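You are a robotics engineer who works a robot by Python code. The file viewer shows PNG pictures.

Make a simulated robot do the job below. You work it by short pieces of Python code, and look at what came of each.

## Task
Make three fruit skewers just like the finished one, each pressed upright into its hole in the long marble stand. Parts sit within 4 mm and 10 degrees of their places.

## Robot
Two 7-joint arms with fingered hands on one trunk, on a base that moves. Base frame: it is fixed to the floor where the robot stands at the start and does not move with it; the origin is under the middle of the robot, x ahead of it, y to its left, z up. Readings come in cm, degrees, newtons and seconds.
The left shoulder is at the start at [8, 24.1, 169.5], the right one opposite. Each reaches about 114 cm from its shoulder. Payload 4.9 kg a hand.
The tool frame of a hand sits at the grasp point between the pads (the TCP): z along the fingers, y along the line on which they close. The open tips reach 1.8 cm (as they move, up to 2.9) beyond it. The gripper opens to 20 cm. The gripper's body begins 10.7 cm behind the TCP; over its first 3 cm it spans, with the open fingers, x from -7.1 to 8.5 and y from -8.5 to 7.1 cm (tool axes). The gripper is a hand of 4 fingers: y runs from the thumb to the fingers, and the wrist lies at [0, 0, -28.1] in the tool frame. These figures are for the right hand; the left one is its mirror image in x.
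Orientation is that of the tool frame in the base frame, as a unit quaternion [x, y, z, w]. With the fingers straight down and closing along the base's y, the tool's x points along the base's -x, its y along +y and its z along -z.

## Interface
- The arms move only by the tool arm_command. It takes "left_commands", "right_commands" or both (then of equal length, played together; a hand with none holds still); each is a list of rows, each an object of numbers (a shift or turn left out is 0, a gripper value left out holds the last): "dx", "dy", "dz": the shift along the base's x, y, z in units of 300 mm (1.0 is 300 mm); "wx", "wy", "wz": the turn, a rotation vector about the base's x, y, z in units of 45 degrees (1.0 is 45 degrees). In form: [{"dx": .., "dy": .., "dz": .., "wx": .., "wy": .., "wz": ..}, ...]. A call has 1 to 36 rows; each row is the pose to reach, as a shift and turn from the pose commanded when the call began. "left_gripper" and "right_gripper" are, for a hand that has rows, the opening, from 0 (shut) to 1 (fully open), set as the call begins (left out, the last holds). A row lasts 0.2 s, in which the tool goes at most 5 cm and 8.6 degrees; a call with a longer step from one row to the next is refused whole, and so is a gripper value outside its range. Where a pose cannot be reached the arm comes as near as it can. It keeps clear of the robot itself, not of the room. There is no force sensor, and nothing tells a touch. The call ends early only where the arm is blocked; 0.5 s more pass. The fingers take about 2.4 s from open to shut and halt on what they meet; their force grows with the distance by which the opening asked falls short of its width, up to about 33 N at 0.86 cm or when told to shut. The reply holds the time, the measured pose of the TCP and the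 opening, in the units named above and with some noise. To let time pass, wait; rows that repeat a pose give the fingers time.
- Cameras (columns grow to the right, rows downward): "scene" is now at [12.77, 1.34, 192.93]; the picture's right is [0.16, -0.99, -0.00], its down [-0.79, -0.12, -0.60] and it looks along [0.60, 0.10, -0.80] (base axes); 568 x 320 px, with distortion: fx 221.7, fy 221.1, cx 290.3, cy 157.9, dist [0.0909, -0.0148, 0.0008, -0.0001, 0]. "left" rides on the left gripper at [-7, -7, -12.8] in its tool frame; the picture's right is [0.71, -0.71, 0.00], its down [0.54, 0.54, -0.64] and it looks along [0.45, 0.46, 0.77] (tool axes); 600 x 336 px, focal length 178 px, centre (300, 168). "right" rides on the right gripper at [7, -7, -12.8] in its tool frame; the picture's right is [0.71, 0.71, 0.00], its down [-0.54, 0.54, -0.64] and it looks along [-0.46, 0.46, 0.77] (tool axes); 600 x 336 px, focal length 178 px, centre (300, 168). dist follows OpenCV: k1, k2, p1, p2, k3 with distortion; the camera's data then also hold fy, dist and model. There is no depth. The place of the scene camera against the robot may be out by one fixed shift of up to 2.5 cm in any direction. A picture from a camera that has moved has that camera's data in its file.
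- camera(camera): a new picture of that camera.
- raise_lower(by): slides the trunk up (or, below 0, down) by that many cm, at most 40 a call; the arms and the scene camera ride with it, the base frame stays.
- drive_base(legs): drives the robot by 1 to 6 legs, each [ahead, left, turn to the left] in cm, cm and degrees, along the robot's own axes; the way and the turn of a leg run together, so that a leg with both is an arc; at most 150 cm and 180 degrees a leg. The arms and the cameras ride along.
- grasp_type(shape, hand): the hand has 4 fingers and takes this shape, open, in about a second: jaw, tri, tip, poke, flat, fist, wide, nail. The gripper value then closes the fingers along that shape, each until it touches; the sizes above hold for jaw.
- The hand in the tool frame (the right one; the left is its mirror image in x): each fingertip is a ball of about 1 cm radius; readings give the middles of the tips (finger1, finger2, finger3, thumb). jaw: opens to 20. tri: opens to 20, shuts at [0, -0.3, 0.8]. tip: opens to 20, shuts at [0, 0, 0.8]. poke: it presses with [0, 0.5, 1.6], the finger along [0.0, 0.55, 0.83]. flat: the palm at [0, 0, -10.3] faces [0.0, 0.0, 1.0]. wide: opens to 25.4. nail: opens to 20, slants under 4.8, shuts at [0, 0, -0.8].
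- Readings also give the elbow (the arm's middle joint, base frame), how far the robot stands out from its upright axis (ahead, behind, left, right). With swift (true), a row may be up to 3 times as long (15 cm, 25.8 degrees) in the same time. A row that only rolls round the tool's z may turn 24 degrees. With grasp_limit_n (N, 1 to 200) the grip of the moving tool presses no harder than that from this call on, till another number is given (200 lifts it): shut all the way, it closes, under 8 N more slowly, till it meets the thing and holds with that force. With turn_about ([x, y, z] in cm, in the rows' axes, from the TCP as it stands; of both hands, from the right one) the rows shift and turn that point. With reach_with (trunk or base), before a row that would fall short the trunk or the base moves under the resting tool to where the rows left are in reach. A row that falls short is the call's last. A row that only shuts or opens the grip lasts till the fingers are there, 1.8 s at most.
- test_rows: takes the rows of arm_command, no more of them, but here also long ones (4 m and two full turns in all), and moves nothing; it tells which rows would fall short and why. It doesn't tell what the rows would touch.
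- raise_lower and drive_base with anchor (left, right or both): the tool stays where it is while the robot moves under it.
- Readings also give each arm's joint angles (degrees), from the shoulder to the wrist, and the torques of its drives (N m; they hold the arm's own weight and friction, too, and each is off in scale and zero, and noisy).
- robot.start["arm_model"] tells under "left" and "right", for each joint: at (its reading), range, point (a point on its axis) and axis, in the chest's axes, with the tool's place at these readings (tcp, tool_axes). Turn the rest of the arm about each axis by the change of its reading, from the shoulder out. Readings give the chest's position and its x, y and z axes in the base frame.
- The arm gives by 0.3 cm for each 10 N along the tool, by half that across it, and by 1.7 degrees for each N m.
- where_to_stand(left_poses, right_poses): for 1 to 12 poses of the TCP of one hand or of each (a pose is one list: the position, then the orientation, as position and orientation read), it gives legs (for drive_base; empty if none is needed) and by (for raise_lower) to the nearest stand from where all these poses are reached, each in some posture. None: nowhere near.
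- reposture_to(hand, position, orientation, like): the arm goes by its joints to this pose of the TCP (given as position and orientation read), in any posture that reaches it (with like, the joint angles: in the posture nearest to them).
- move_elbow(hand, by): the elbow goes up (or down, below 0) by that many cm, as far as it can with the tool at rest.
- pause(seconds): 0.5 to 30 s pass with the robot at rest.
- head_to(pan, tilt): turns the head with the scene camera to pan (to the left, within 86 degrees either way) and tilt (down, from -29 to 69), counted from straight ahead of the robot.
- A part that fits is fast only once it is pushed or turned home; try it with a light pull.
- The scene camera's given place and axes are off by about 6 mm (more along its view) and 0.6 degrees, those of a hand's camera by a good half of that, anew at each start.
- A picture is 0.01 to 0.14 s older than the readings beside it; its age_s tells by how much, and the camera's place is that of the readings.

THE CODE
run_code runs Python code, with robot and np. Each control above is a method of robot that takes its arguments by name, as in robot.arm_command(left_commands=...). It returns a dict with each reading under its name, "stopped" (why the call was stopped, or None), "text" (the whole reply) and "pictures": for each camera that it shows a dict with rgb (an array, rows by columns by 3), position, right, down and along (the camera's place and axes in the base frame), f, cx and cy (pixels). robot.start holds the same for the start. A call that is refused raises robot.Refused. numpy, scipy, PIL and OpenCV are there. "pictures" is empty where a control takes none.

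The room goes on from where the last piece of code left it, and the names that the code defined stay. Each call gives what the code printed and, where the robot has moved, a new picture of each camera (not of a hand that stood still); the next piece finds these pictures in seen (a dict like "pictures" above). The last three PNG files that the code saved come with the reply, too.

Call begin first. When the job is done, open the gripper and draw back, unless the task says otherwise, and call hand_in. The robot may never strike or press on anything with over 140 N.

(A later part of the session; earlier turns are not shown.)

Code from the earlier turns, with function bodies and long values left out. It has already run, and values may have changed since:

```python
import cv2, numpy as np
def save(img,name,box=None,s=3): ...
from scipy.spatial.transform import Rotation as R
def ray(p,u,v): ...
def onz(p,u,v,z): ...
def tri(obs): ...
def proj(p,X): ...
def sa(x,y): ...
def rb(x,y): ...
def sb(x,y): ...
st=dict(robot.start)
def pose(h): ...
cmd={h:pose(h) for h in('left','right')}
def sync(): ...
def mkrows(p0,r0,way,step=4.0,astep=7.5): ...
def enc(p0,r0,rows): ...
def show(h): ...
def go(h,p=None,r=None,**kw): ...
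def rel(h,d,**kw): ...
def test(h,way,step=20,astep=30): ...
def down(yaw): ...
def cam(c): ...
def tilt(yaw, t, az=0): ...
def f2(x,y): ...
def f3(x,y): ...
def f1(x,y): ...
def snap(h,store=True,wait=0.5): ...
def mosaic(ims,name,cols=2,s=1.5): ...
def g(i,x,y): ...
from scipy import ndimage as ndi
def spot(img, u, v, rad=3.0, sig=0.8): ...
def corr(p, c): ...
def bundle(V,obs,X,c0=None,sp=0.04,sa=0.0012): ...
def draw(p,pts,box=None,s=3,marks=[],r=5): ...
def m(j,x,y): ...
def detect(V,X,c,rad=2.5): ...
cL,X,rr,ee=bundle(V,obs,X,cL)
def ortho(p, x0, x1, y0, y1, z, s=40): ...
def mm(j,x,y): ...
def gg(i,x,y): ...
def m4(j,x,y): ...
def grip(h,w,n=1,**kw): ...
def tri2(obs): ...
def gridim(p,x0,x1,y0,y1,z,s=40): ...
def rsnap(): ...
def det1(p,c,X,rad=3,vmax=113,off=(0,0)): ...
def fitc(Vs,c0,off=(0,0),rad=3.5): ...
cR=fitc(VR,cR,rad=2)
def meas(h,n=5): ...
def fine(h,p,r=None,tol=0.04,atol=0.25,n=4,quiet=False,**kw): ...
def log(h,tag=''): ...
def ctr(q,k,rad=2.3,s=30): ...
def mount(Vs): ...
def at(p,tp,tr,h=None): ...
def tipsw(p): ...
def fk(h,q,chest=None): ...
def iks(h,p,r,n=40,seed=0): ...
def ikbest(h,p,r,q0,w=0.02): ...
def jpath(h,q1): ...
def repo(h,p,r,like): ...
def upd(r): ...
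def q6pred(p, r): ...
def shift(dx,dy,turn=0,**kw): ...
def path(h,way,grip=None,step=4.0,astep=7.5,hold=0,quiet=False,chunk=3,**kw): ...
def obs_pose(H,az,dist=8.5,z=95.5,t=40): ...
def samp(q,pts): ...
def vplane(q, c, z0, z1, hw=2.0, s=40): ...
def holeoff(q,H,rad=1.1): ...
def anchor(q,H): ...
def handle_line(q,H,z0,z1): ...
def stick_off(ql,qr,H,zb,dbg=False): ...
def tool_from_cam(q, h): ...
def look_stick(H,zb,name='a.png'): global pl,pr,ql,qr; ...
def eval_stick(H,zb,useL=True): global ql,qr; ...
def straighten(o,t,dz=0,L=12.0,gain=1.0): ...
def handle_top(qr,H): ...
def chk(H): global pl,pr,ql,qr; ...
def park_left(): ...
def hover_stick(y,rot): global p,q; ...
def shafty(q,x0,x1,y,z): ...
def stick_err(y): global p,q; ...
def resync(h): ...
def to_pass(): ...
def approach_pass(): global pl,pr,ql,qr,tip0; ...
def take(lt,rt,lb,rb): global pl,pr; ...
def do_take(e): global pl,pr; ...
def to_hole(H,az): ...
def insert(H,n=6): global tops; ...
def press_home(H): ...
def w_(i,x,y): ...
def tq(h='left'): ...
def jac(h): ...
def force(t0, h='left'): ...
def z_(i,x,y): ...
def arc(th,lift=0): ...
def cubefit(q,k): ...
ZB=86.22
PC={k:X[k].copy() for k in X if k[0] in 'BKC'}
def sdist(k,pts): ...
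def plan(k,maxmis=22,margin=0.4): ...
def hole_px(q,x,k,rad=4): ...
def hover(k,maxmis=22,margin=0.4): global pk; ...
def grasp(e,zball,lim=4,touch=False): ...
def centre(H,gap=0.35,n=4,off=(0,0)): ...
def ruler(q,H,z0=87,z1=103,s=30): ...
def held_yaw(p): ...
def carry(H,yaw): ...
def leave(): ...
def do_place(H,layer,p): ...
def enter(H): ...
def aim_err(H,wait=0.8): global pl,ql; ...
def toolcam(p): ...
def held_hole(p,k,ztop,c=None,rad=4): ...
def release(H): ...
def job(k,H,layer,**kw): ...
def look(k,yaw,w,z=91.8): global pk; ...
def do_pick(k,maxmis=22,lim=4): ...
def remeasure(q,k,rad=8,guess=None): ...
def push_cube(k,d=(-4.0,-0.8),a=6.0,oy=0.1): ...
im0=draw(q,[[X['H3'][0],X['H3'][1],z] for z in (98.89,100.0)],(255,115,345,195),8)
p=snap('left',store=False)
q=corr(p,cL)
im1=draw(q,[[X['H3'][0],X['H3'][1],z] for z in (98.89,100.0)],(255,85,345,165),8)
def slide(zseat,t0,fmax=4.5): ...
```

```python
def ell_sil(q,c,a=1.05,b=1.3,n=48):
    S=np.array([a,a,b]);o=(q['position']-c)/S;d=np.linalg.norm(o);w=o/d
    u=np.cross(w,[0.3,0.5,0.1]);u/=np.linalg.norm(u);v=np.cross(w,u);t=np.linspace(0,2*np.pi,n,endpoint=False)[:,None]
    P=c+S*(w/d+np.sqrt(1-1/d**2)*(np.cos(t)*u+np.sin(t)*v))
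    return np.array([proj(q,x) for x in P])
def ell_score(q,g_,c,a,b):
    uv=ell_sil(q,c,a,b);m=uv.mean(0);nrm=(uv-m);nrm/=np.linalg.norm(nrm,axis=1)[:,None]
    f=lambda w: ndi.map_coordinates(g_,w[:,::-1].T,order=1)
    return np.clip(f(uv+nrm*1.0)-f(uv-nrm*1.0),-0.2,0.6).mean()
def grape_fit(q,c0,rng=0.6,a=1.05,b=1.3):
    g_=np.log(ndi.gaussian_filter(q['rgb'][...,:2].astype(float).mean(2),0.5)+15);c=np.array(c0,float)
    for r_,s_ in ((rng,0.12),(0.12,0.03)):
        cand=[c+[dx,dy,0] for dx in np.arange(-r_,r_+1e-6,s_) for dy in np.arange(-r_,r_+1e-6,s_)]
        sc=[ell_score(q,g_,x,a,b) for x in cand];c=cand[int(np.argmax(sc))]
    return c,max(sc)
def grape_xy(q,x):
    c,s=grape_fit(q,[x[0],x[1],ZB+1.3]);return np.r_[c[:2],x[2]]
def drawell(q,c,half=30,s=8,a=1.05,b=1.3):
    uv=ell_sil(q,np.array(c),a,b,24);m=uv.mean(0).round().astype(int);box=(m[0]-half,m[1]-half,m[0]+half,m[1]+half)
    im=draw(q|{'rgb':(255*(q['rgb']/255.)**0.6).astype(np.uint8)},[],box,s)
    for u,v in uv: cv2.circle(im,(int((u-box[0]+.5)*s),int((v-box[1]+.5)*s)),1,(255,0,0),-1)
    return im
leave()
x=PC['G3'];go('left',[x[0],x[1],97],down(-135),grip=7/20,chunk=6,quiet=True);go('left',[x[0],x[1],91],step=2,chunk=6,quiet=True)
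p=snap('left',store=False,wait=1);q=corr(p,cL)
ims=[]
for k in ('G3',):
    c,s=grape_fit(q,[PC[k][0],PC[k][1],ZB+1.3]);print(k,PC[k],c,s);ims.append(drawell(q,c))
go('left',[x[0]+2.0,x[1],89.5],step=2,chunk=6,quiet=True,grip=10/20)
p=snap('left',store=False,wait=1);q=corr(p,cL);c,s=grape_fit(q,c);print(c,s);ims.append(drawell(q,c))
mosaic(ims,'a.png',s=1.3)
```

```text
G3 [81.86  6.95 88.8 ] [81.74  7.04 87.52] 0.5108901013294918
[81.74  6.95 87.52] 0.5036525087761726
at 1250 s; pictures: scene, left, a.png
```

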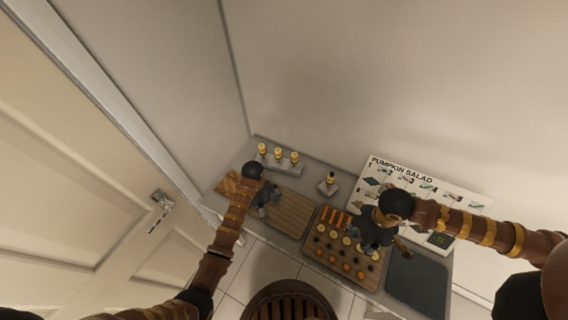

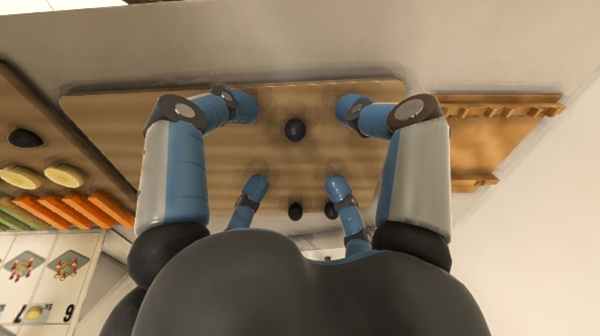

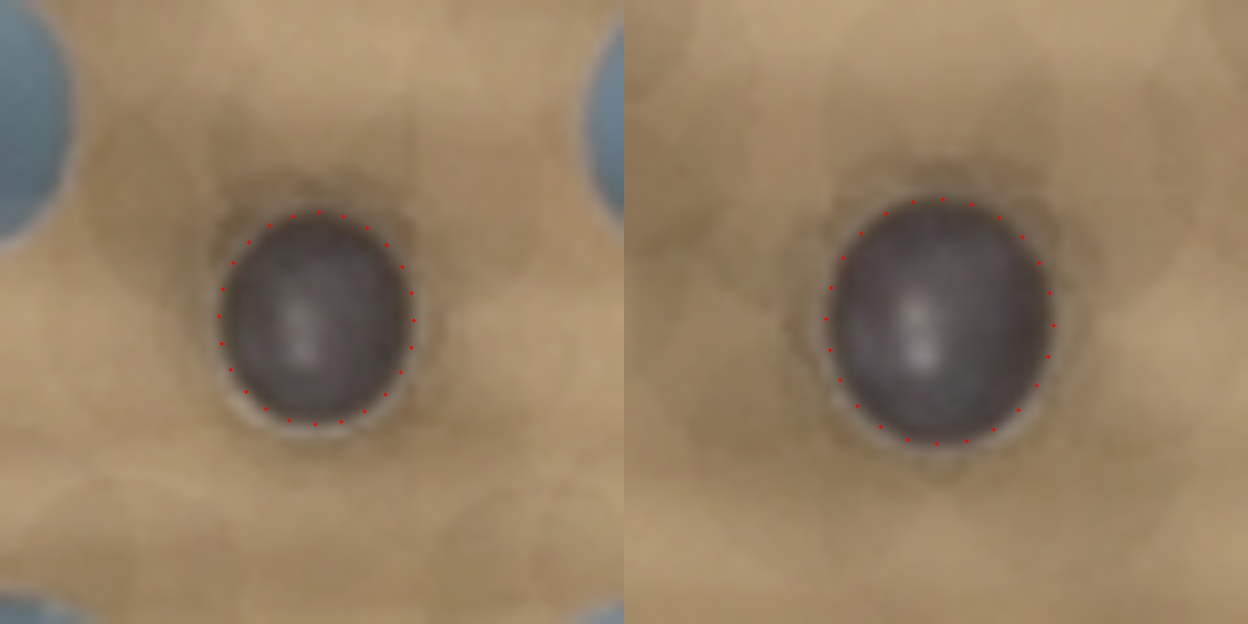

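```python
def grape_tool(p,zc,c0=(0,0),rng=0.6):
    q=toolcam(p);c,s=grape_fit(q,[c0[0],c0[1],zc],rng);return c,s,q
def g_approach(k,yaw=-135,w=3.6):
    global pk
    leave();x=PC[k]
    if cmd['left'][0][2]<92: rel('left',[0,0,92.5-cmd['left'][0][2]],quiet=True)
    if np.linalg.norm(cmd['left'][0][:2]-x[:2])>3: go('left',[x[0],x[1],97],down(yaw),grip=w/20,chunk=6,quiet=True)
    go('left',[x[0],x[1],92.5],down(yaw),grip=w/20,step=2,chunk=6,quiet=True,hold=3)
    go('left',[x[0],x[1],91.4],step=1,quiet=True)
    p=snap('left',store=False,wait=1);q=corr(p,cL);tp,tr=tool_from_cam(q,'left')
    c,s=grape_fit(q,[x[0],x[1],ZB+1.3],0.84);zt=tr.apply([0,0,1]);e=(c-(tp+zt*(87.5-tp[2])/zt[2]))*[1,1,0]
    pk=dict(k=k,yaw=yaw,w=w,c=c,dz=(tp[2]+p['tp'][2])/2-cmd['left'][0][2],ims=[]);print(k,'seen',c,'%.2f'%s,'e',e)
    assert s>0.3 and np.abs(e).max()<0.9
    go('left',np.r_[cmd['left'][0][:2]+e[:2]*0.85,90.6-pk['dz']],step=0.6,chunk=9,quiet=True);upd(robot.pause(seconds=0.5));t0=tq()
    go('left',np.r_[cmd['left'][0][:2],88.38-pk['dz']],step=0.4,chunk=9,quiet=True);print('F',force(t0))
    for i in range(6):
        p=snap('left',store=False,wait=0.5);z=(p['tp'][2]+tool_from_cam(corr(p,cL),'left')[0][2])/2
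        c,s,q=grape_tool(p,z-ZB-1.3);d=c[:2]-np.array([-0.05,0.03]);print(' ',c,'%.2f z %.2f'%(s,z))
        if np.abs(d).max()<0.075 and abs(z-88.33)<0.12: break
        dd=p['tr'].apply([d[0],d[1],0])*0.7;dd[2]=(88.33-z)*0.7;rel('left',dd,quiet=True)
    pk['z0']=z;pk['c0']=c;pk['ims'].append(drawell(q,c,s=6));return p
p=g_approach('G3');mosaic(pk['ims'],'a.png',cols=1,s=1.5)
```

```text
G3 seen [81.62  6.83 87.52] 0.43 e [-0.06 -0.31  0.  ]
F [-0.33 -0.12  0.1 ]
  [-0.06 -0.06  0.97] 0.27 z 88.49
  [-0.06  0.03  0.92] 0.26 z 88.44
at 1258 s; pictures: scene, left, a.png
```

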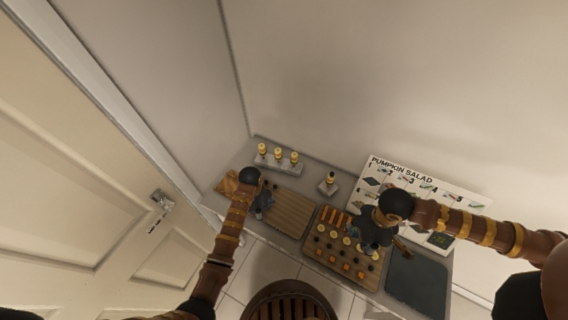

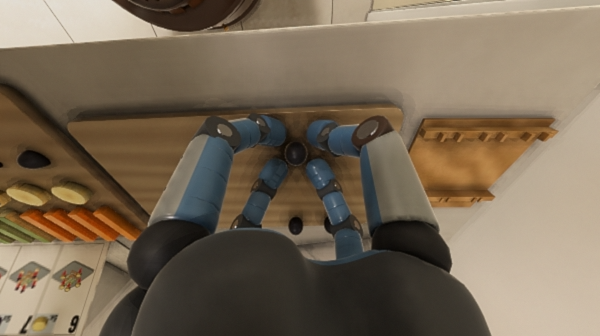

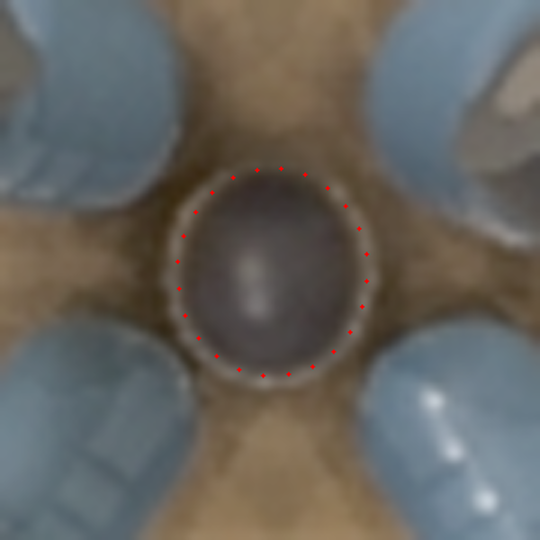

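```python
def g_close(lim=4):
    p=snap('left',store=False,wait=0.5);z=(p['tp'][2]+tool_from_cam(corr(p,cL),'left')[0][2])/2
    c,s,q=grape_tool(p,z-ZB-1.3);print('before',c,'z %.2f'%z)
    assert np.abs(c[:2]-[-0.05,0.03]).max()<0.16
    grip('left',0,6,grasp_limit_n=lim);p1=snap('left',store=False)
    c1,s1,q1=grape_tool(p1,z-ZB-1.3)
    rel('left',[0,0,1.6],step=0.4,chunk=9,quiet=True);p2=snap('left',store=False)
    c2,s2,q2=grape_tool(p2,z-ZB-1.3)
    pk['zbot']=z-ZB;pk['ztop']=z-ZB-2.6;pk['hole']=c2;pk['cen']=c2
    print('shut',c1,'%.2f'%s1,p1['w'],'lifted',c2,'%.2f'%s2,p2['w'],'tips',p2['tips'].mean(0))
    pk['ims']+=[drawell(q1,c1,s=6),drawell(q2,c2,s=6)];return p2
rel('left',[0,0,-0.15],quiet=True)
p=g_close();mosaic(pk['ims'],'a.png',cols=3,s=1.2);print(p['tips'])
```

```text
before [-0.06  0.09  0.81] z 88.33
shut [-0.15 -0.21  0.81] 0.21 1.86 lifted [-0.12 -0.18  0.81] 0.24 1.86 tips [ 0.03 -0.05  0.8 ]
[[-1.75 -0.03  0.75]
 [ 0.    1.78  0.74]
 [ 1.89 -0.01  0.84]
 [-0.02 -1.94  0.87]]
at 1263 s; pictures: scene, left, a.png
```

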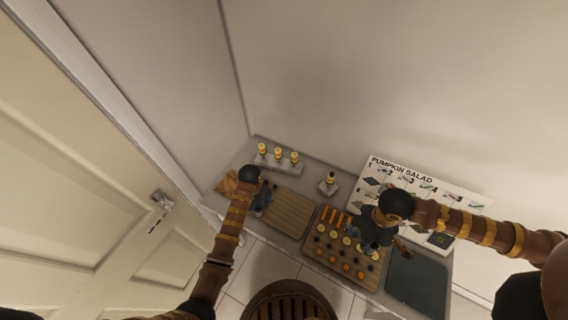

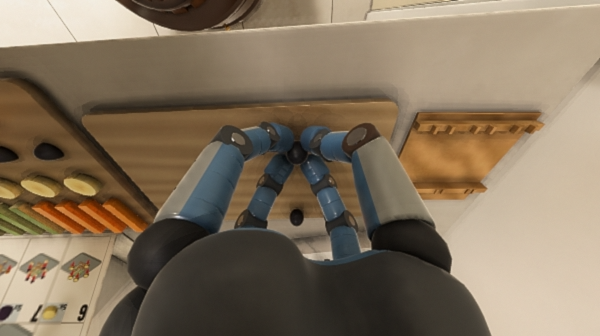

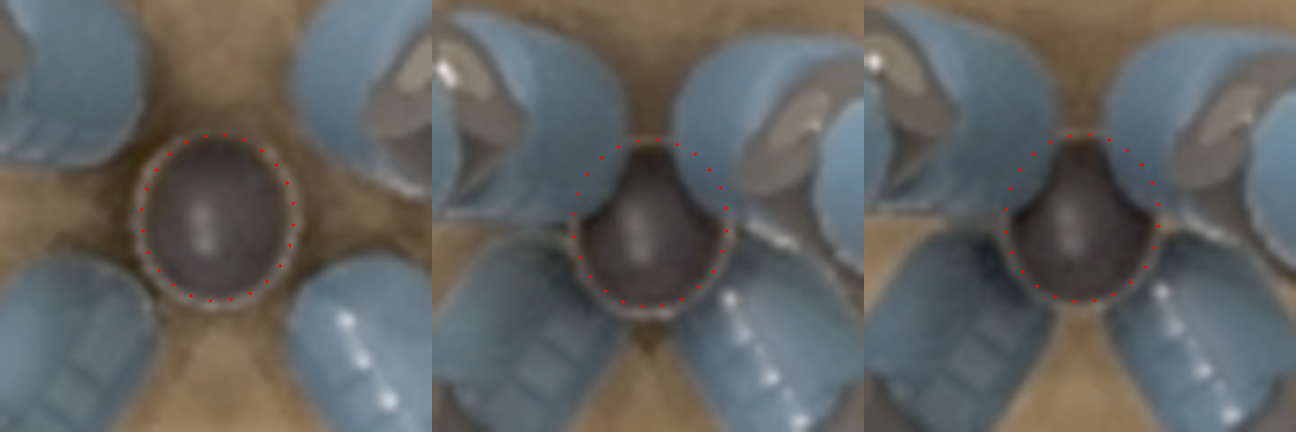

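```python
pk['hole']=np.array([-0.03,-0.1,0.93]);pk['zbot']=2.22
H=X['H1'];carry(H,-130)
print(cmd['right'][0],cmd['right'][1].as_rotvec(degrees=True))
go('right',*obs_pose(H,45,25,104),grip=9/20,step=3,astep=6,chunk=6,quiet=True)
go('right',*obs_pose(H,45,14,98),step=2,chunk=6,quiet=True)
e=centre(H,gap=0.6)
pr=snap('right',store=False);qr=corr(pr,cR);pl=snap('left',store=False,wait=0);ql=corr(pl,cL)
def gviews(H,s=8):
    tp,tr=tool_from_cam(ql,'left');c=tp+tr.apply([pk['hole'][0],pk['hole'][1],pk['zbot']-1.3]);out=[]
    for q in (ql,qr):
        u,v=proj(q,[H[0],H[1],100.5]);u=int(u);v=int(v);box=(u-35,v-35,u+35,v+35)
        im=draw(q|{'rgb':(255*(q['rgb']/255.)**0.7).astype(np.uint8)},[[H[0],H[1],100],[H[0],H[1],98.89]],box,s)
        for uu,vv in ell_sil(q,c,n=24): cv2.circle(im,(int((uu-box[0]+.5)*s),int((vv-box[1]+.5)*s)),1,(0,255,0),-1)
        out.append(im)
    return out
mosaic(gviews(H),'a.png',s=1.2)
```

```text
[ 88.04 -36.16 104.77] [  30.9  -176.98   -0.36]
centred 2 [-0.    0.07 -0.05] [-0.03 -0.1   0.93]
at 1277 s; pictures: scene, right, left, a.png
```

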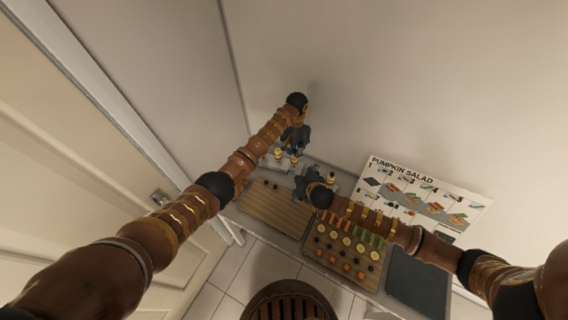

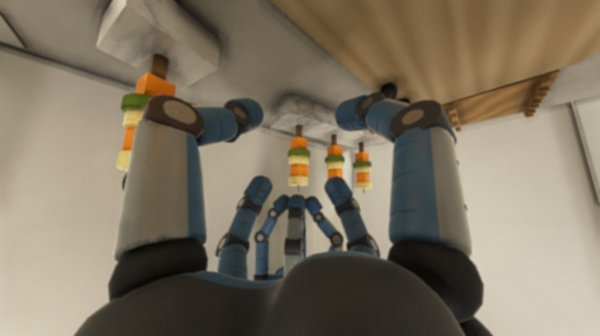

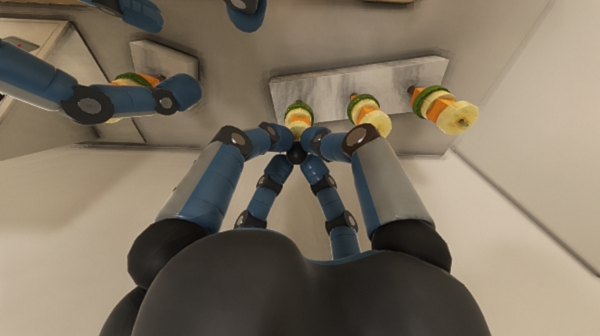

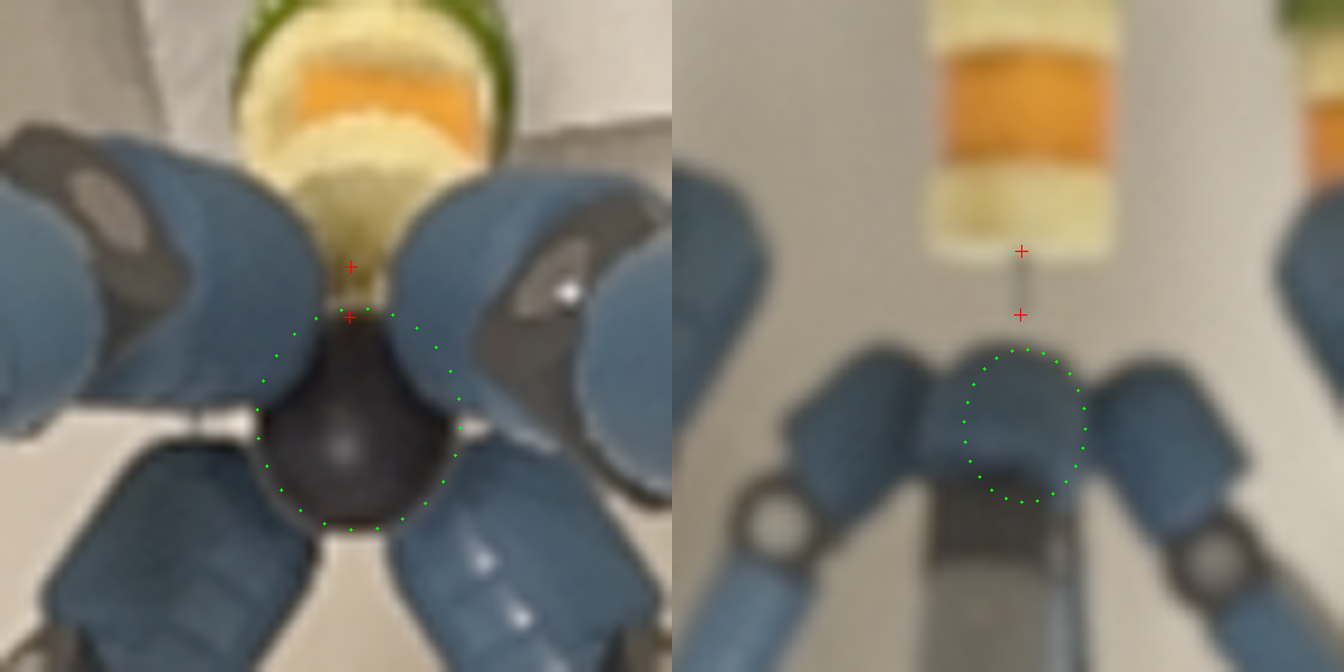

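```python
e=centre(H,gap=0.3)
t0=tq();F=np.zeros(3)
for i in range(9):
    lat=np.clip(F[:2]*0.035*(np.abs(F[:2])>0.8),-0.1,0.1)
    rel('left',np.r_[lat,-0.2],step=0.1,chunk=9,quiet=True);F=force(t0)
    a,b,_=aim_err(H,0);print(0.6*a+0.4*b,F,grape_tool(pl,0.93,pk['hole'],0.36)[0])
    if F[2]>2.6 or (0.6*a+0.4*b)[2]<-1.15: break
pr=snap('right',store=False);qr=corr(pr,cR);pl=snap('left',store=False,wait=0);ql=corr(pl,cL)
mosaic(gviews(H),'a.png',s=1.2)
```

```text
centred 1 [-0.02 -0.08 -0.05] [-0.03 -0.1   0.93]
[-0.04 -0.06  0.08] [ 0.22  0.12 -0.29] [-0.06 -0.07  0.93]
[ 0.   -0.   -0.08] [-0.18  0.27  0.6 ] [-0.06 -0.07  0.93]
[-0.04  0.03 -0.2 ] [-0.15  0.09  0.11] [-0.06 -0.07  0.93]
[-0.08 -0.01 -0.43] [0.08 1.03 0.14] [-0.03 -0.07  0.93]
[-0.11 -0.03 -0.55] [0.49 1.13 1.89] [-0.03 -0.07  0.93]
[-0.08  0.04 -0.86] [0.21 0.77 0.07] [-0.06 -0.07  0.93]
[-0.09  0.02 -0.93] [0.9  0.91 1.24] [-0.03 -0.07  0.93]
[-0.01  0.13 -1.25] [-0.27  0.13  1.67] [-0.03 -0.07  0.93]
at 1286 s; pictures: scene, left, a.png
```

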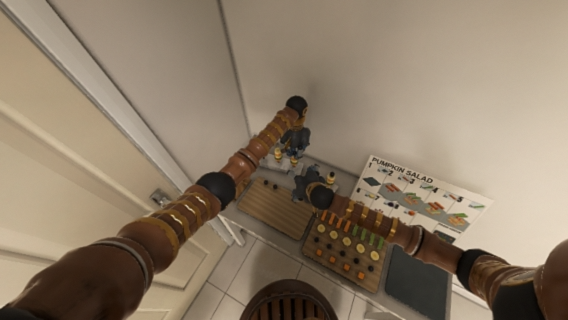

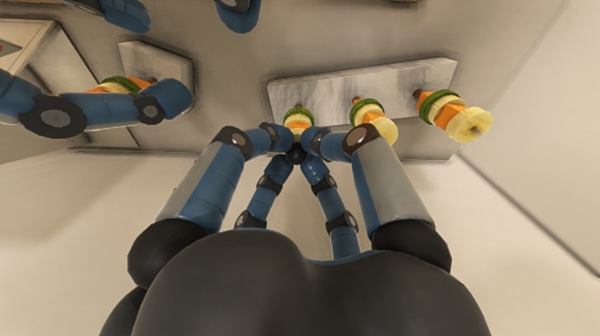

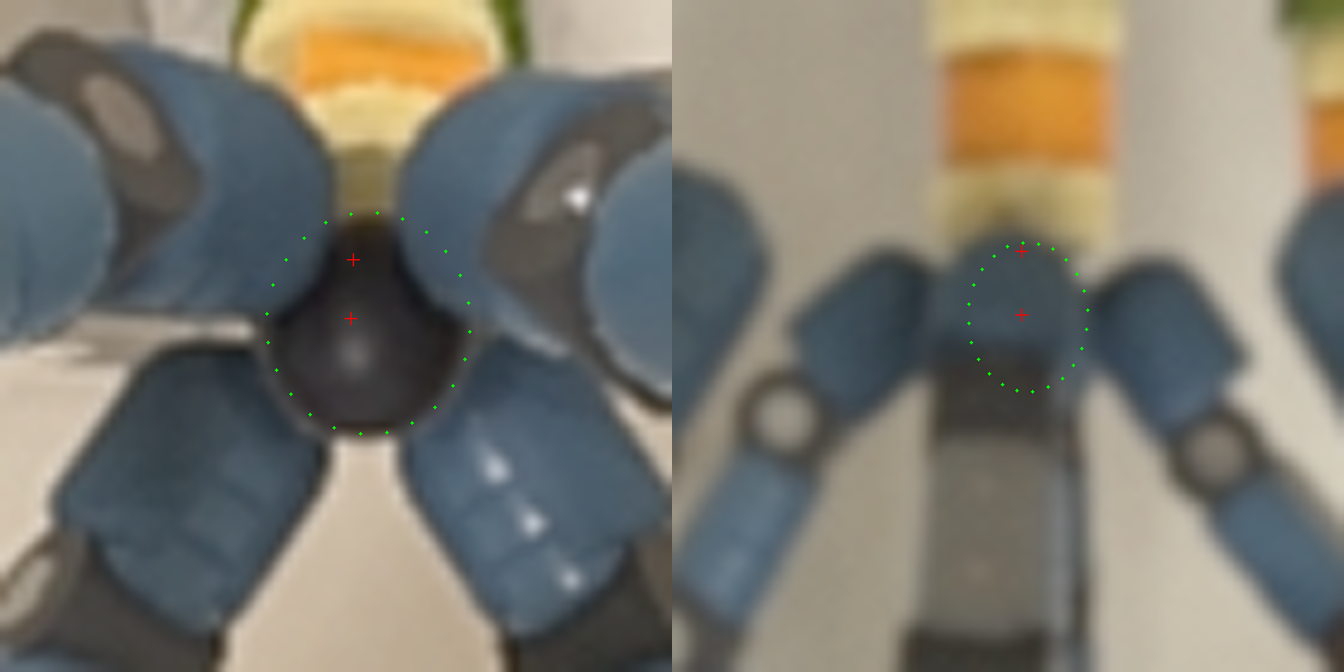

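```python
for i in range(4):
    rel('left',[0,0,-0.12],step=0.1,chunk=9,quiet=True);F=force(t0)
    a,b,_=aim_err(H,0);print(0.6*a+0.4*b,F,grape_tool(pl,0.93,pk['hole'],0.36)[0])
    if F[2]>4.5: break
grip('left',3.6,5)
rel('left',[0,0,4.0],step=1,chunk=9,quiet=True);PC.pop('G3')
pr=snap('right',store=False);qr=corr(pr,cR);pl=snap('left',store=False,wait=0);ql=corr(pl,cL)
def gcheck(H,qs,s=8):
    out=[]
    for q in qs:
        c=np.array([H[0],H[1],100.19]);out.append(drawell(q,c,half=35,s=s))
    return out
mosaic(gcheck(H,(ql,qr)),'a.png',s=1.2)
```

```text
[ 0.05  0.02 -1.24] [ 0.35 -0.01  0.77] [ 0.03 -0.04  0.93]
[-0.01 -0.07 -1.39] [0.69 0.24 0.59] [0.18 0.02 0.93]
[-0.18 -0.07 -1.46] [0.1  0.33 3.95] [0.18 0.11 0.93]
[-0.03 -0.06 -1.51] [-0.17  0.48  5.52] [0.36 0.38 0.93]
at 1293 s; pictures: scene, left, a.png
```

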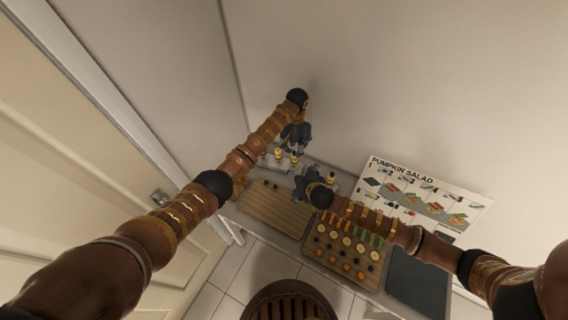

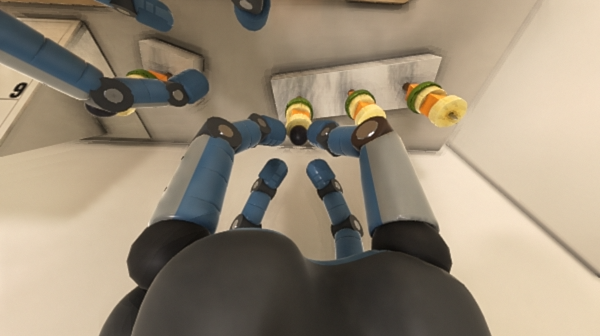

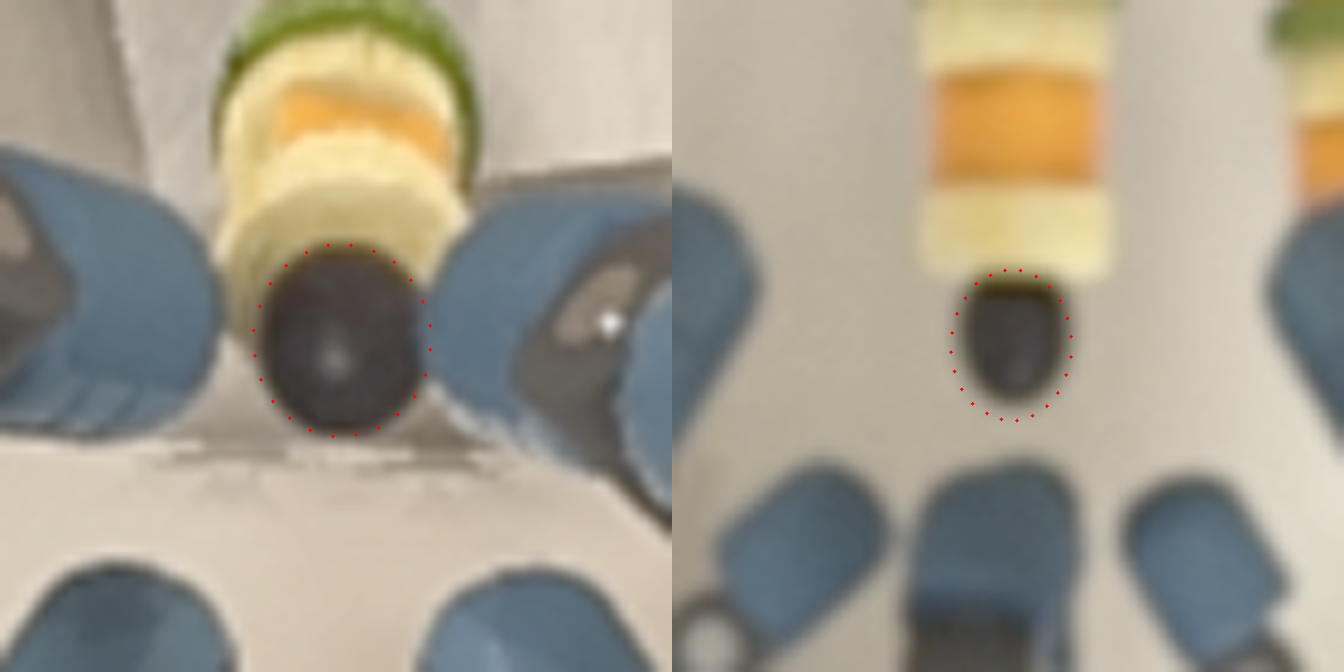

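```python
qH1=qr
M=np.array([107.8,-15.7,0]);print({k:np.round(v,2) for k,v in X.items() if k[0] in 'MH'})
go('right',*obs_pose(H,45,25,104),step=3,astep=6,chunk=6,quiet=True)
go('right',*obs_pose(M,20,20,103),step=3,astep=6,chunk=6,quiet=True)
go('right',*obs_pose(M,20,14,98),step=2,chunk=6,quiet=True)
pr=snap('right',store=False,wait=1);qM=corr(pr,cR)
mosaic([ruler(qM,M,s=45),ruler(qH1,H,s=45)],'a.png',s=1.2)
```

```text
{'H1': array([109.61,   4.31,  88.36]), 'H2': array([107.79,  12.62,  88.38]), 'H3': array([105.96,  20.94,  88.36])}
!! right hand out of reach, approached as far as the arm can: row 4 (row 4: joint 3 at its end (1 is at the shoulder); short by 1.4 cm and 3.0 degrees)
at 1298 s; pictures: scene, right, a.png
```

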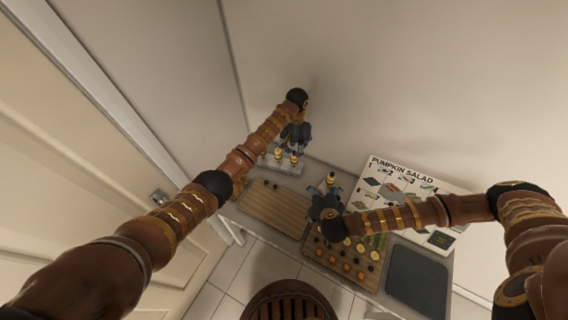

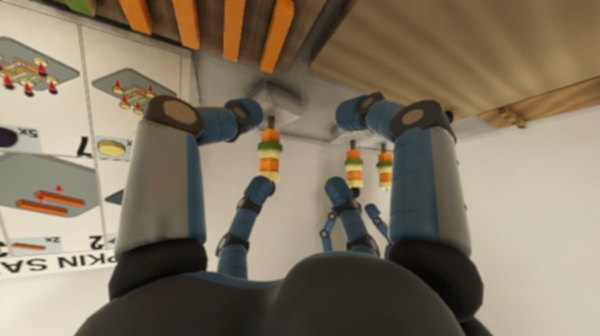

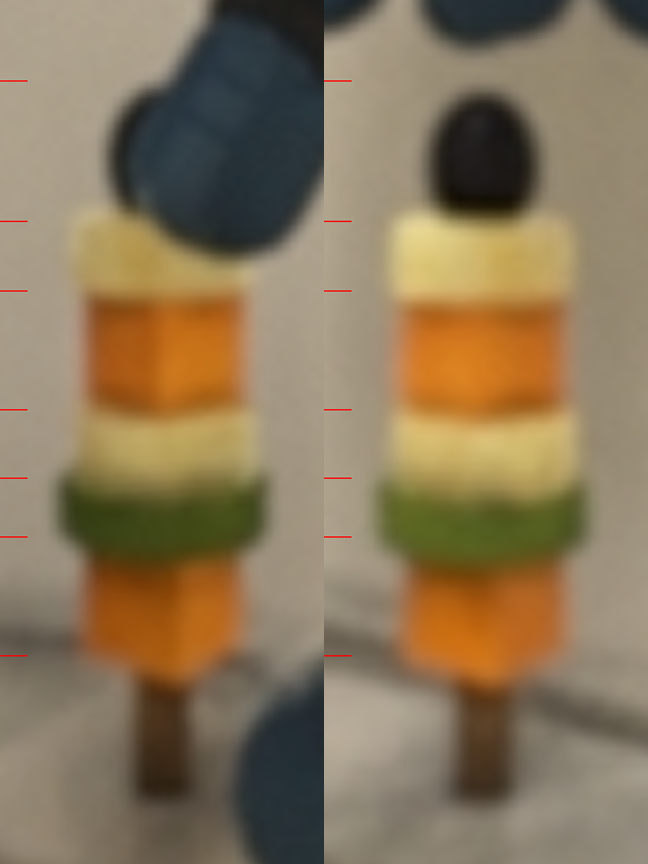

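```python
print({k:v for k,v in st.items() if k.startswith('right') and 'finger' not in k})
print(cmd['right'][0],pose('right')[0],(cmd['right'][1]*pose('right')[1].inv()).as_rotvec(degrees=True))
```

```text
{'right_position': [95.52, -17.29, 98.36], 'right_orientation': [0.132, 0.93, 0.203, 0.276], 'right_width': 9.0, 'right_shape': 'jaw', 'right_joint angles': [56.8, 58.6, -143.9, 122.8, -8.6, -81.9, 61.7], 'right_joint torques': [-0.33, 20.24, 8.13, 10.56, -1.35, -0.8, -0.23], 'right_elbow': [99.77, -58.25, 135.8], "right joints allow a turn about the tool's z of": [140.0, -250.0], 'right hand out of reach, approached as far as the arm can': 'row 4 (row 4: joint 3 at its end (1 is at the shoulder); short by 1.4 cm and 3.0 degrees)'}
[ 94.64 -20.49  98.  ] [ 95.52 -17.29  98.36] [ 0.31  0.23 -8.71]
at 1298 s; pictures: none, as the robot has not moved
```

```python
resync('right')
go('right',[91,-17,104],obs_pose(H,45,25,104)[1],step=2,astep=5,chunk=6,quiet=True)
RPARK=(np.array([88.04,-36.16,104.77]),R.from_rotvec([30.9,-176.98,-0.36],degrees=True))
go('right',*RPARK,step=3,astep=6,chunk=6,quiet=True)
print(st['right_joint angles'],st['right_elbow'],st['right_position'])
def leave():
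    p=cmd['left'][0]
    if p[0]>101: path('left',[([102,p[1],p[2]],cmd['left'][1]),([99.5,p[1],102.5],cmd['left'][1]),([96,p[1],99],cmd['left'][1])],step=3,chunk=6,quiet=True)
def g_approach(k,yaw=-135,w=3.6,zt_=88.25):
    global pk
    leave();x=PC[k]
    if cmd['left'][0][2]<92: rel('left',[0,0,92.5-cmd['left'][0][2]],quiet=True)
    if np.linalg.norm(cmd['left'][0][:2]-x[:2])>3: go('left',[x[0],x[1],97],down(yaw),grip=w/20,chunk=6,quiet=True)
    go('left',[x[0],x[1],92.5],down(yaw),grip=w/20,step=2,chunk=6,quiet=True,hold=3)
    go('left',[x[0],x[1],91.4],step=1,quiet=True)
    p=snap('left',store=False,wait=1);q=corr(p,cL);tp,tr=tool_from_cam(q,'left')
    c,s=grape_fit(q,[x[0],x[1],ZB+1.3],0.84);zt=tr.apply([0,0,1]);e=(c-(tp+zt*(87.5-tp[2])/zt[2]))*[1,1,0]
    pk=dict(k=k,yaw=yaw,w=w,c=c,dz=(tp[2]+p['tp'][2])/2-cmd['left'][0][2],ims=[drawell(q,c,s=6)]);print(k,'seen',c,'%.2f'%s,'e',e)
    assert s>0.25 and np.abs(e).max()<0.9
    go('left',np.r_[cmd['left'][0][:2]+e[:2]*0.85,90.6-pk['dz']],step=0.6,chunk=9,quiet=True);upd(robot.pause(seconds=0.5));t0=tq()
    go('left',np.r_[cmd['left'][0][:2],zt_+0.05-pk['dz']],step=0.4,chunk=9,quiet=True);print('F',force(t0))
    for i in range(6):
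        p=snap('left',store=False,wait=0.5);z=(p['tp'][2]+tool_from_cam(corr(p,cL),'left')[0][2])/2
        c,s,q=grape_tool(p,z-ZB-1.3);d=c[:2]-np.array([-0.05,0.0]);print(' ',c,'%.2f z %.2f'%(s,z))
        if np.abs(d).max()<0.085 and abs(z-zt_)<0.1: break
        dd=p['tr'].apply([d[0],d[1],0])*0.7;dd[2]=(zt_-z)*0.7;rel('left',dd,quiet=True)
    pk['z0']=z;pk['c0']=c;pk['ims'].append(drawell(q,c,s=6));return p
print(plan('G1'))
p=g_approach('G1',yaw=-132);mosaic(pk['ims'],'a.png',cols=2,s=1.2)
```

```text
[59.6, 89.0, -147.2, 138.4, 39.7, -56.5, 20.2] [106.75, -63.26, 158.17] [88.45, -36.06, 104.65]
(np.float64(-136.0), 2.9400000000000004, np.float64(1.2107253023171347), 0)
G1 seen [94.97  6.81 87.52] 0.46 e [-0.01 -0.18  0.  ]
F [-0.15 -0.25  0.54]
  [-0.03 -0.03  0.79] 0.34 z 88.31
at 1312 s; pictures: scene, right, left, a.png
```

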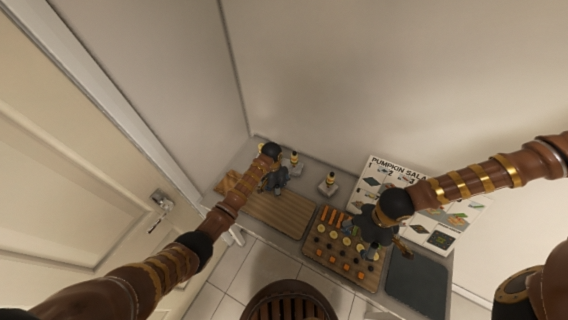

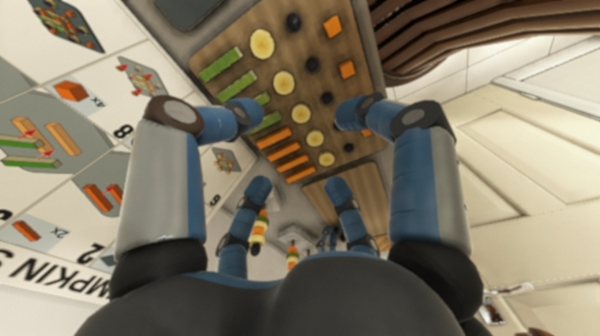

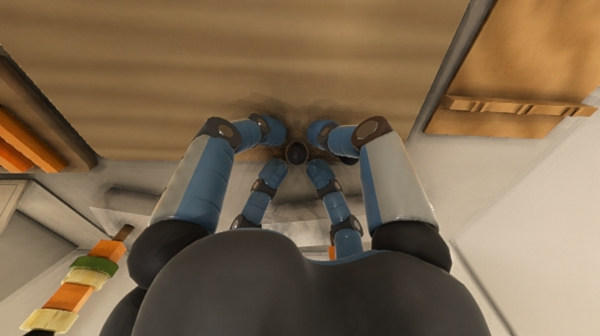

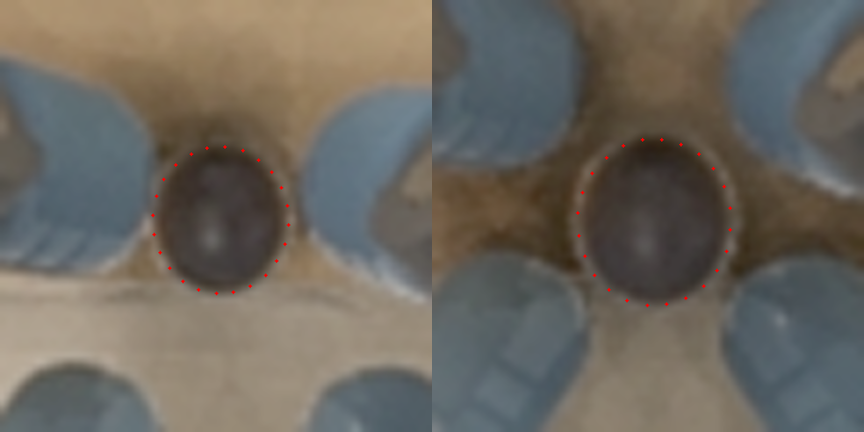

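```python
p=g_close();mosaic(pk['ims'],'a.png',cols=4,s=1.0);print(p['tips'])
```

```text
before [-0.03 -0.06  0.79] z 88.31
shut [-0.06  0.    0.79] 0.21 1.82 lifted [-0.06 -0.03  0.79] 0.26 1.81 tips [0.01 0.06 0.79]
[[-1.81  0.01  0.76]
 [ 0.02  2.05  0.78]
 [ 1.85 -0.02  0.79]
 [-0.01 -1.78  0.81]]
at 1316 s; pictures: scene, left, a.png
```

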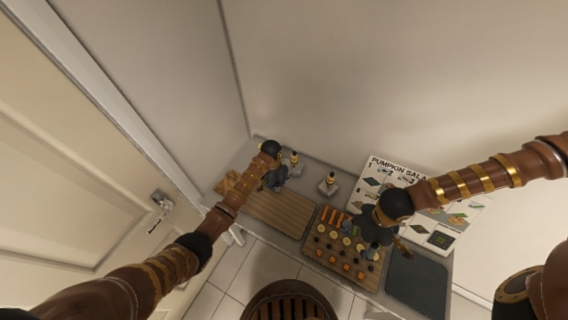

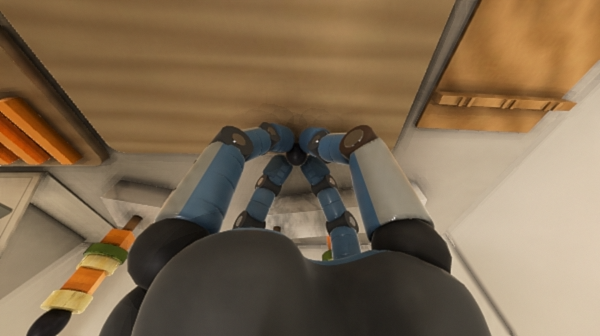

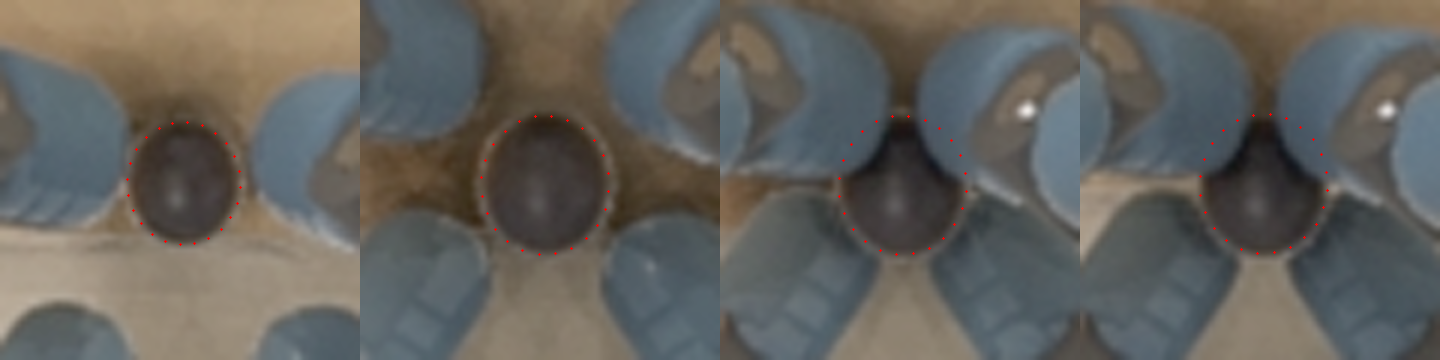

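```python
def g_enter(H):
    global pl,ql
    e=centre(H,gap=0.35,n=5)
    c0=grape_tool(pl,pk['zbot']-1.3,pk['hole'],0.36)[0]
    t0=tq();F=np.zeros(3)
    for i in range(12):
        a,b,_=aim_err(H,0);c=0.6*a+0.4*b
        lat=np.clip(F[:2]*0.035*(np.abs(F[:2])>0.8),-0.1,0.1)
        if c[2]>-0.3: lat=lat-np.clip(c[:2]*0.4,-0.05,0.05)
        rel('left',np.r_[lat,-0.2],step=0.1,chunk=9,quiet=True);F=force(t0)
        a,b,_=aim_err(H,0);c=0.6*a+0.4*b;g=grape_tool(pl,pk['zbot']-1.3,c0,0.36)[0];print(c,F,g-c0)
        if F[2]>3.0 or c[2]<-1.15 or np.linalg.norm(g-c0)>0.17: break
    return c,t0
pk['hole']=np.array([-0.02,0.04,0.88]);pk['zbot']=2.18
H=X['H2'];carry(H,-130);c,t0=g_enter(H)
qr=ql;mosaic(gviews(H)[:1],'a.png',cols=1,s=1.2)
```

```text
centred 2 [0.01 0.03 0.11] [-0.02  0.04  0.88]
[0.12 0.07 0.38] [-0.16 -0.3  -0.45] [0. 0. 0.]
[0.06 0.03 0.23] [-0.17 -0.18 -0.84] [0. 0. 0.]
[ 0.   -0.08 -0.05] [ 0.01 -0.12 -0.58] [0.03 0.03 0.  ]
[ 0.1   0.07 -0.24] [ 0.14 -0.35 -1.11] [0. 0. 0.]
[-0.12  0.05 -0.43] [ 0.33 -0.35 -1.25] [0. 0. 0.]
[ 0.01  0.02 -0.49] [-0.01  0.25 -1.78] [0. 0. 0.]
[ 0.01  0.04 -0.75] [ 0.26  0.33 -1.53] [0. 0. 0.]
[-0.02  0.08 -0.92] [-0.06 -0.52 -0.17] [0. 0. 0.]
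[-0.1   0.05 -1.12] [-0.21 -0.34  2.76] [0.09 0.12 0.  ]
STOPPED: stopped in row 2 (left hand): the arm was blocked; the commanded pose is now the measured one
t: 1331.5
left_position: [107.87, 12.66, 101.21]
left_orientation: [0.906, 0.424, 0.0, 0.001]
left_width: 0.02
left_shape: jaw
left_fingertips: [[-0.6, -0.01, 0.94], [-0.12, 0.73, 0.85], [0.64, 0.03, 0.73], [-0.08, -0.5, 0.75]]
left_joint angles: [0.3, 41.0, -37.9, 60.0, 24.0, -93.9, -42.3]
left_joint torques: [-0.03, 31.18, 3.87, 7.34, -0.17, 0.66, -0.05]
left_elbow: [66.04, 9.27, 130.27]
right_position: [88.4, -36.1, 104.68]
right_orientation: [-0.168, 0.986, 0.004, -0.002]
right_width: 9.0
right_shape: jaw
right_fingertips: [[5.46, -0.05, 0.74], [0.01, 5.54, 0.85], [-5.46, 0.07, 0.75], [-0.
left t 1331.5 p [107.87  12.66 101.21] err [0.02 0.17 0.27] aerr [-0.1  -0.05  0.16] w 0.02 elb [66.04, 9.27, 130.27] q [0.3, 41.0, -37.9, 60.0, 24.0, -93.9, -42.3]
Traceback (most recent call last):
  File "code146", line 10, in g_enter
    rel('left',np.r_[lat,-0.2],step=0.1,chunk=9,quiet=True);F=force(t0)
    ~~~^^^^^^^^^^^^^^^^^^^^^^^^^^^^^^^^^^^^^^^^^^^^^^^^^^^^
  File "code5", line 48, in rel
    def rel(h,d,**kw): return go(h,cmd[h][0]+np.array(d,float),**kw)
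                              ~~^^^^^^^^^^^^^^^^^^^^^^^^^^^^^^^^^^^^
  File "code5", line 47, in go
    return path(h,[(cmd[h][0] if p is None else p,cmd[h][1] if r is None else r)],**kw)
  File "code45", line 17, in path
    if r.get('stopped'): raise RuntimeError('stopped')
                         ^^^^^^^^^^^^^^^^^^^^^^^^^^^^^
RuntimeError: stopped
at 1331 s; pictures: scene, left
```

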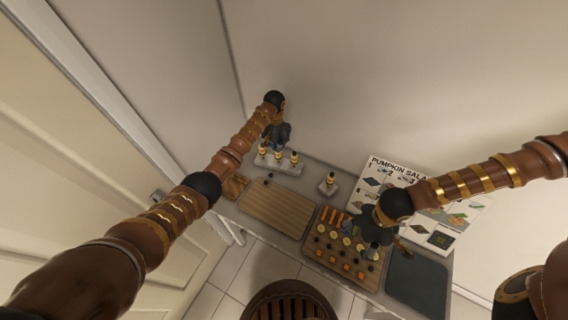

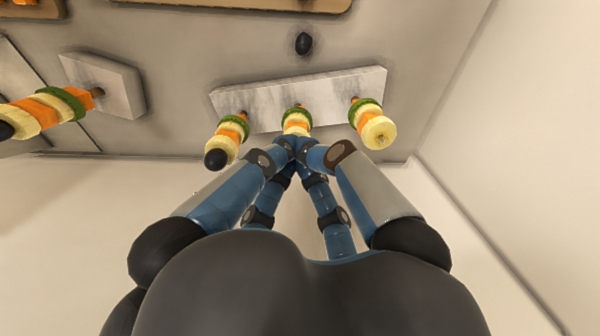

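```python
resync('left')
grip('left',3.6,6)
rel('left',[0,0,3.0],step=0.6,chunk=9,quiet=True)
pl=snap('left',store=False,wait=1);ql=corr(pl,cL)
im0=draw(ql,[[H[0],H[1],z] for z in (98.89,100.0)],(255,85,345,165),6)
im1=draw(ql,[],(260,0,350,80),6)
mosaic([im0,im1],'a.png',s=1.2)
```

```text
at 1337 s; pictures: scene, left, a.png
```

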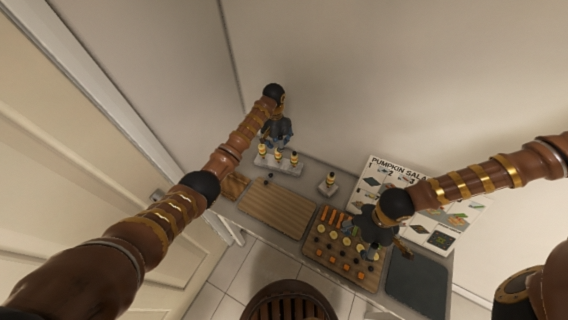

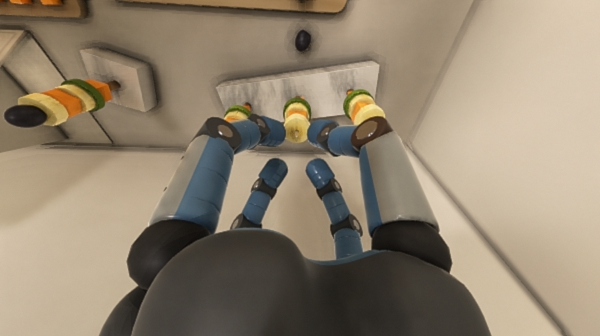

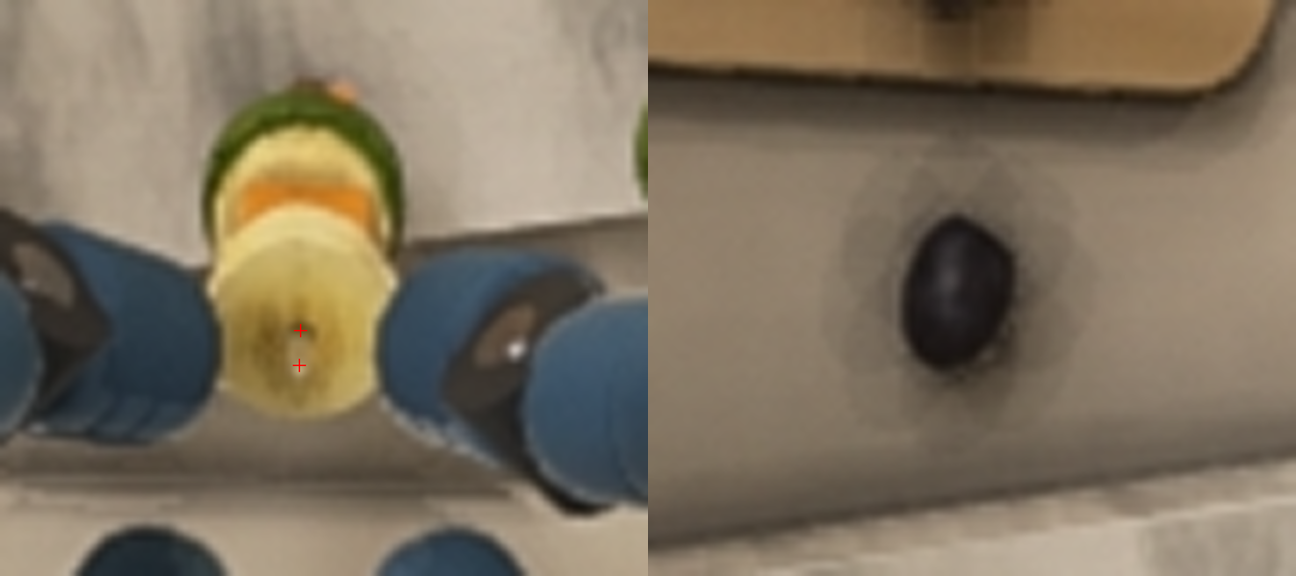

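```python
c=onz(ql,303,40,86.25);print('lying grape about',c)
PC.pop('G1');GL=c
p=g_approach('G2',yaw=-135);p=g_close();mosaic(pk['ims'],'a.png',cols=4,s=1.0);print(p['tips'])
```

```text
lying grape about [100.02  12.79  86.25]
G2 seen [94.67 12.01 87.52] 0.42 e [-0.02 -0.13  0.  ]
F [-0.45 -0.35  1.88]
  [-0.12 -0.18  0.6 ] 0.28 z 88.12
  [-0.03 -0.03  0.67] 0.29 z 88.19
before [-0.06 -0.03  0.68] z 88.20
shut [-0.12 -0.06  0.68] 0.19 1.62 lifted [-0.15 -0.03  0.68] 0.24 1.62 tips [0.02 0.06 0.84]
[[-1.83  0.    0.84]
 [ 0.03  1.97  0.82]
 [ 1.88  0.01  0.88]
 [ 0.02 -1.75  0.81]]
at 1352 s; pictures: scene, left, a.png
```

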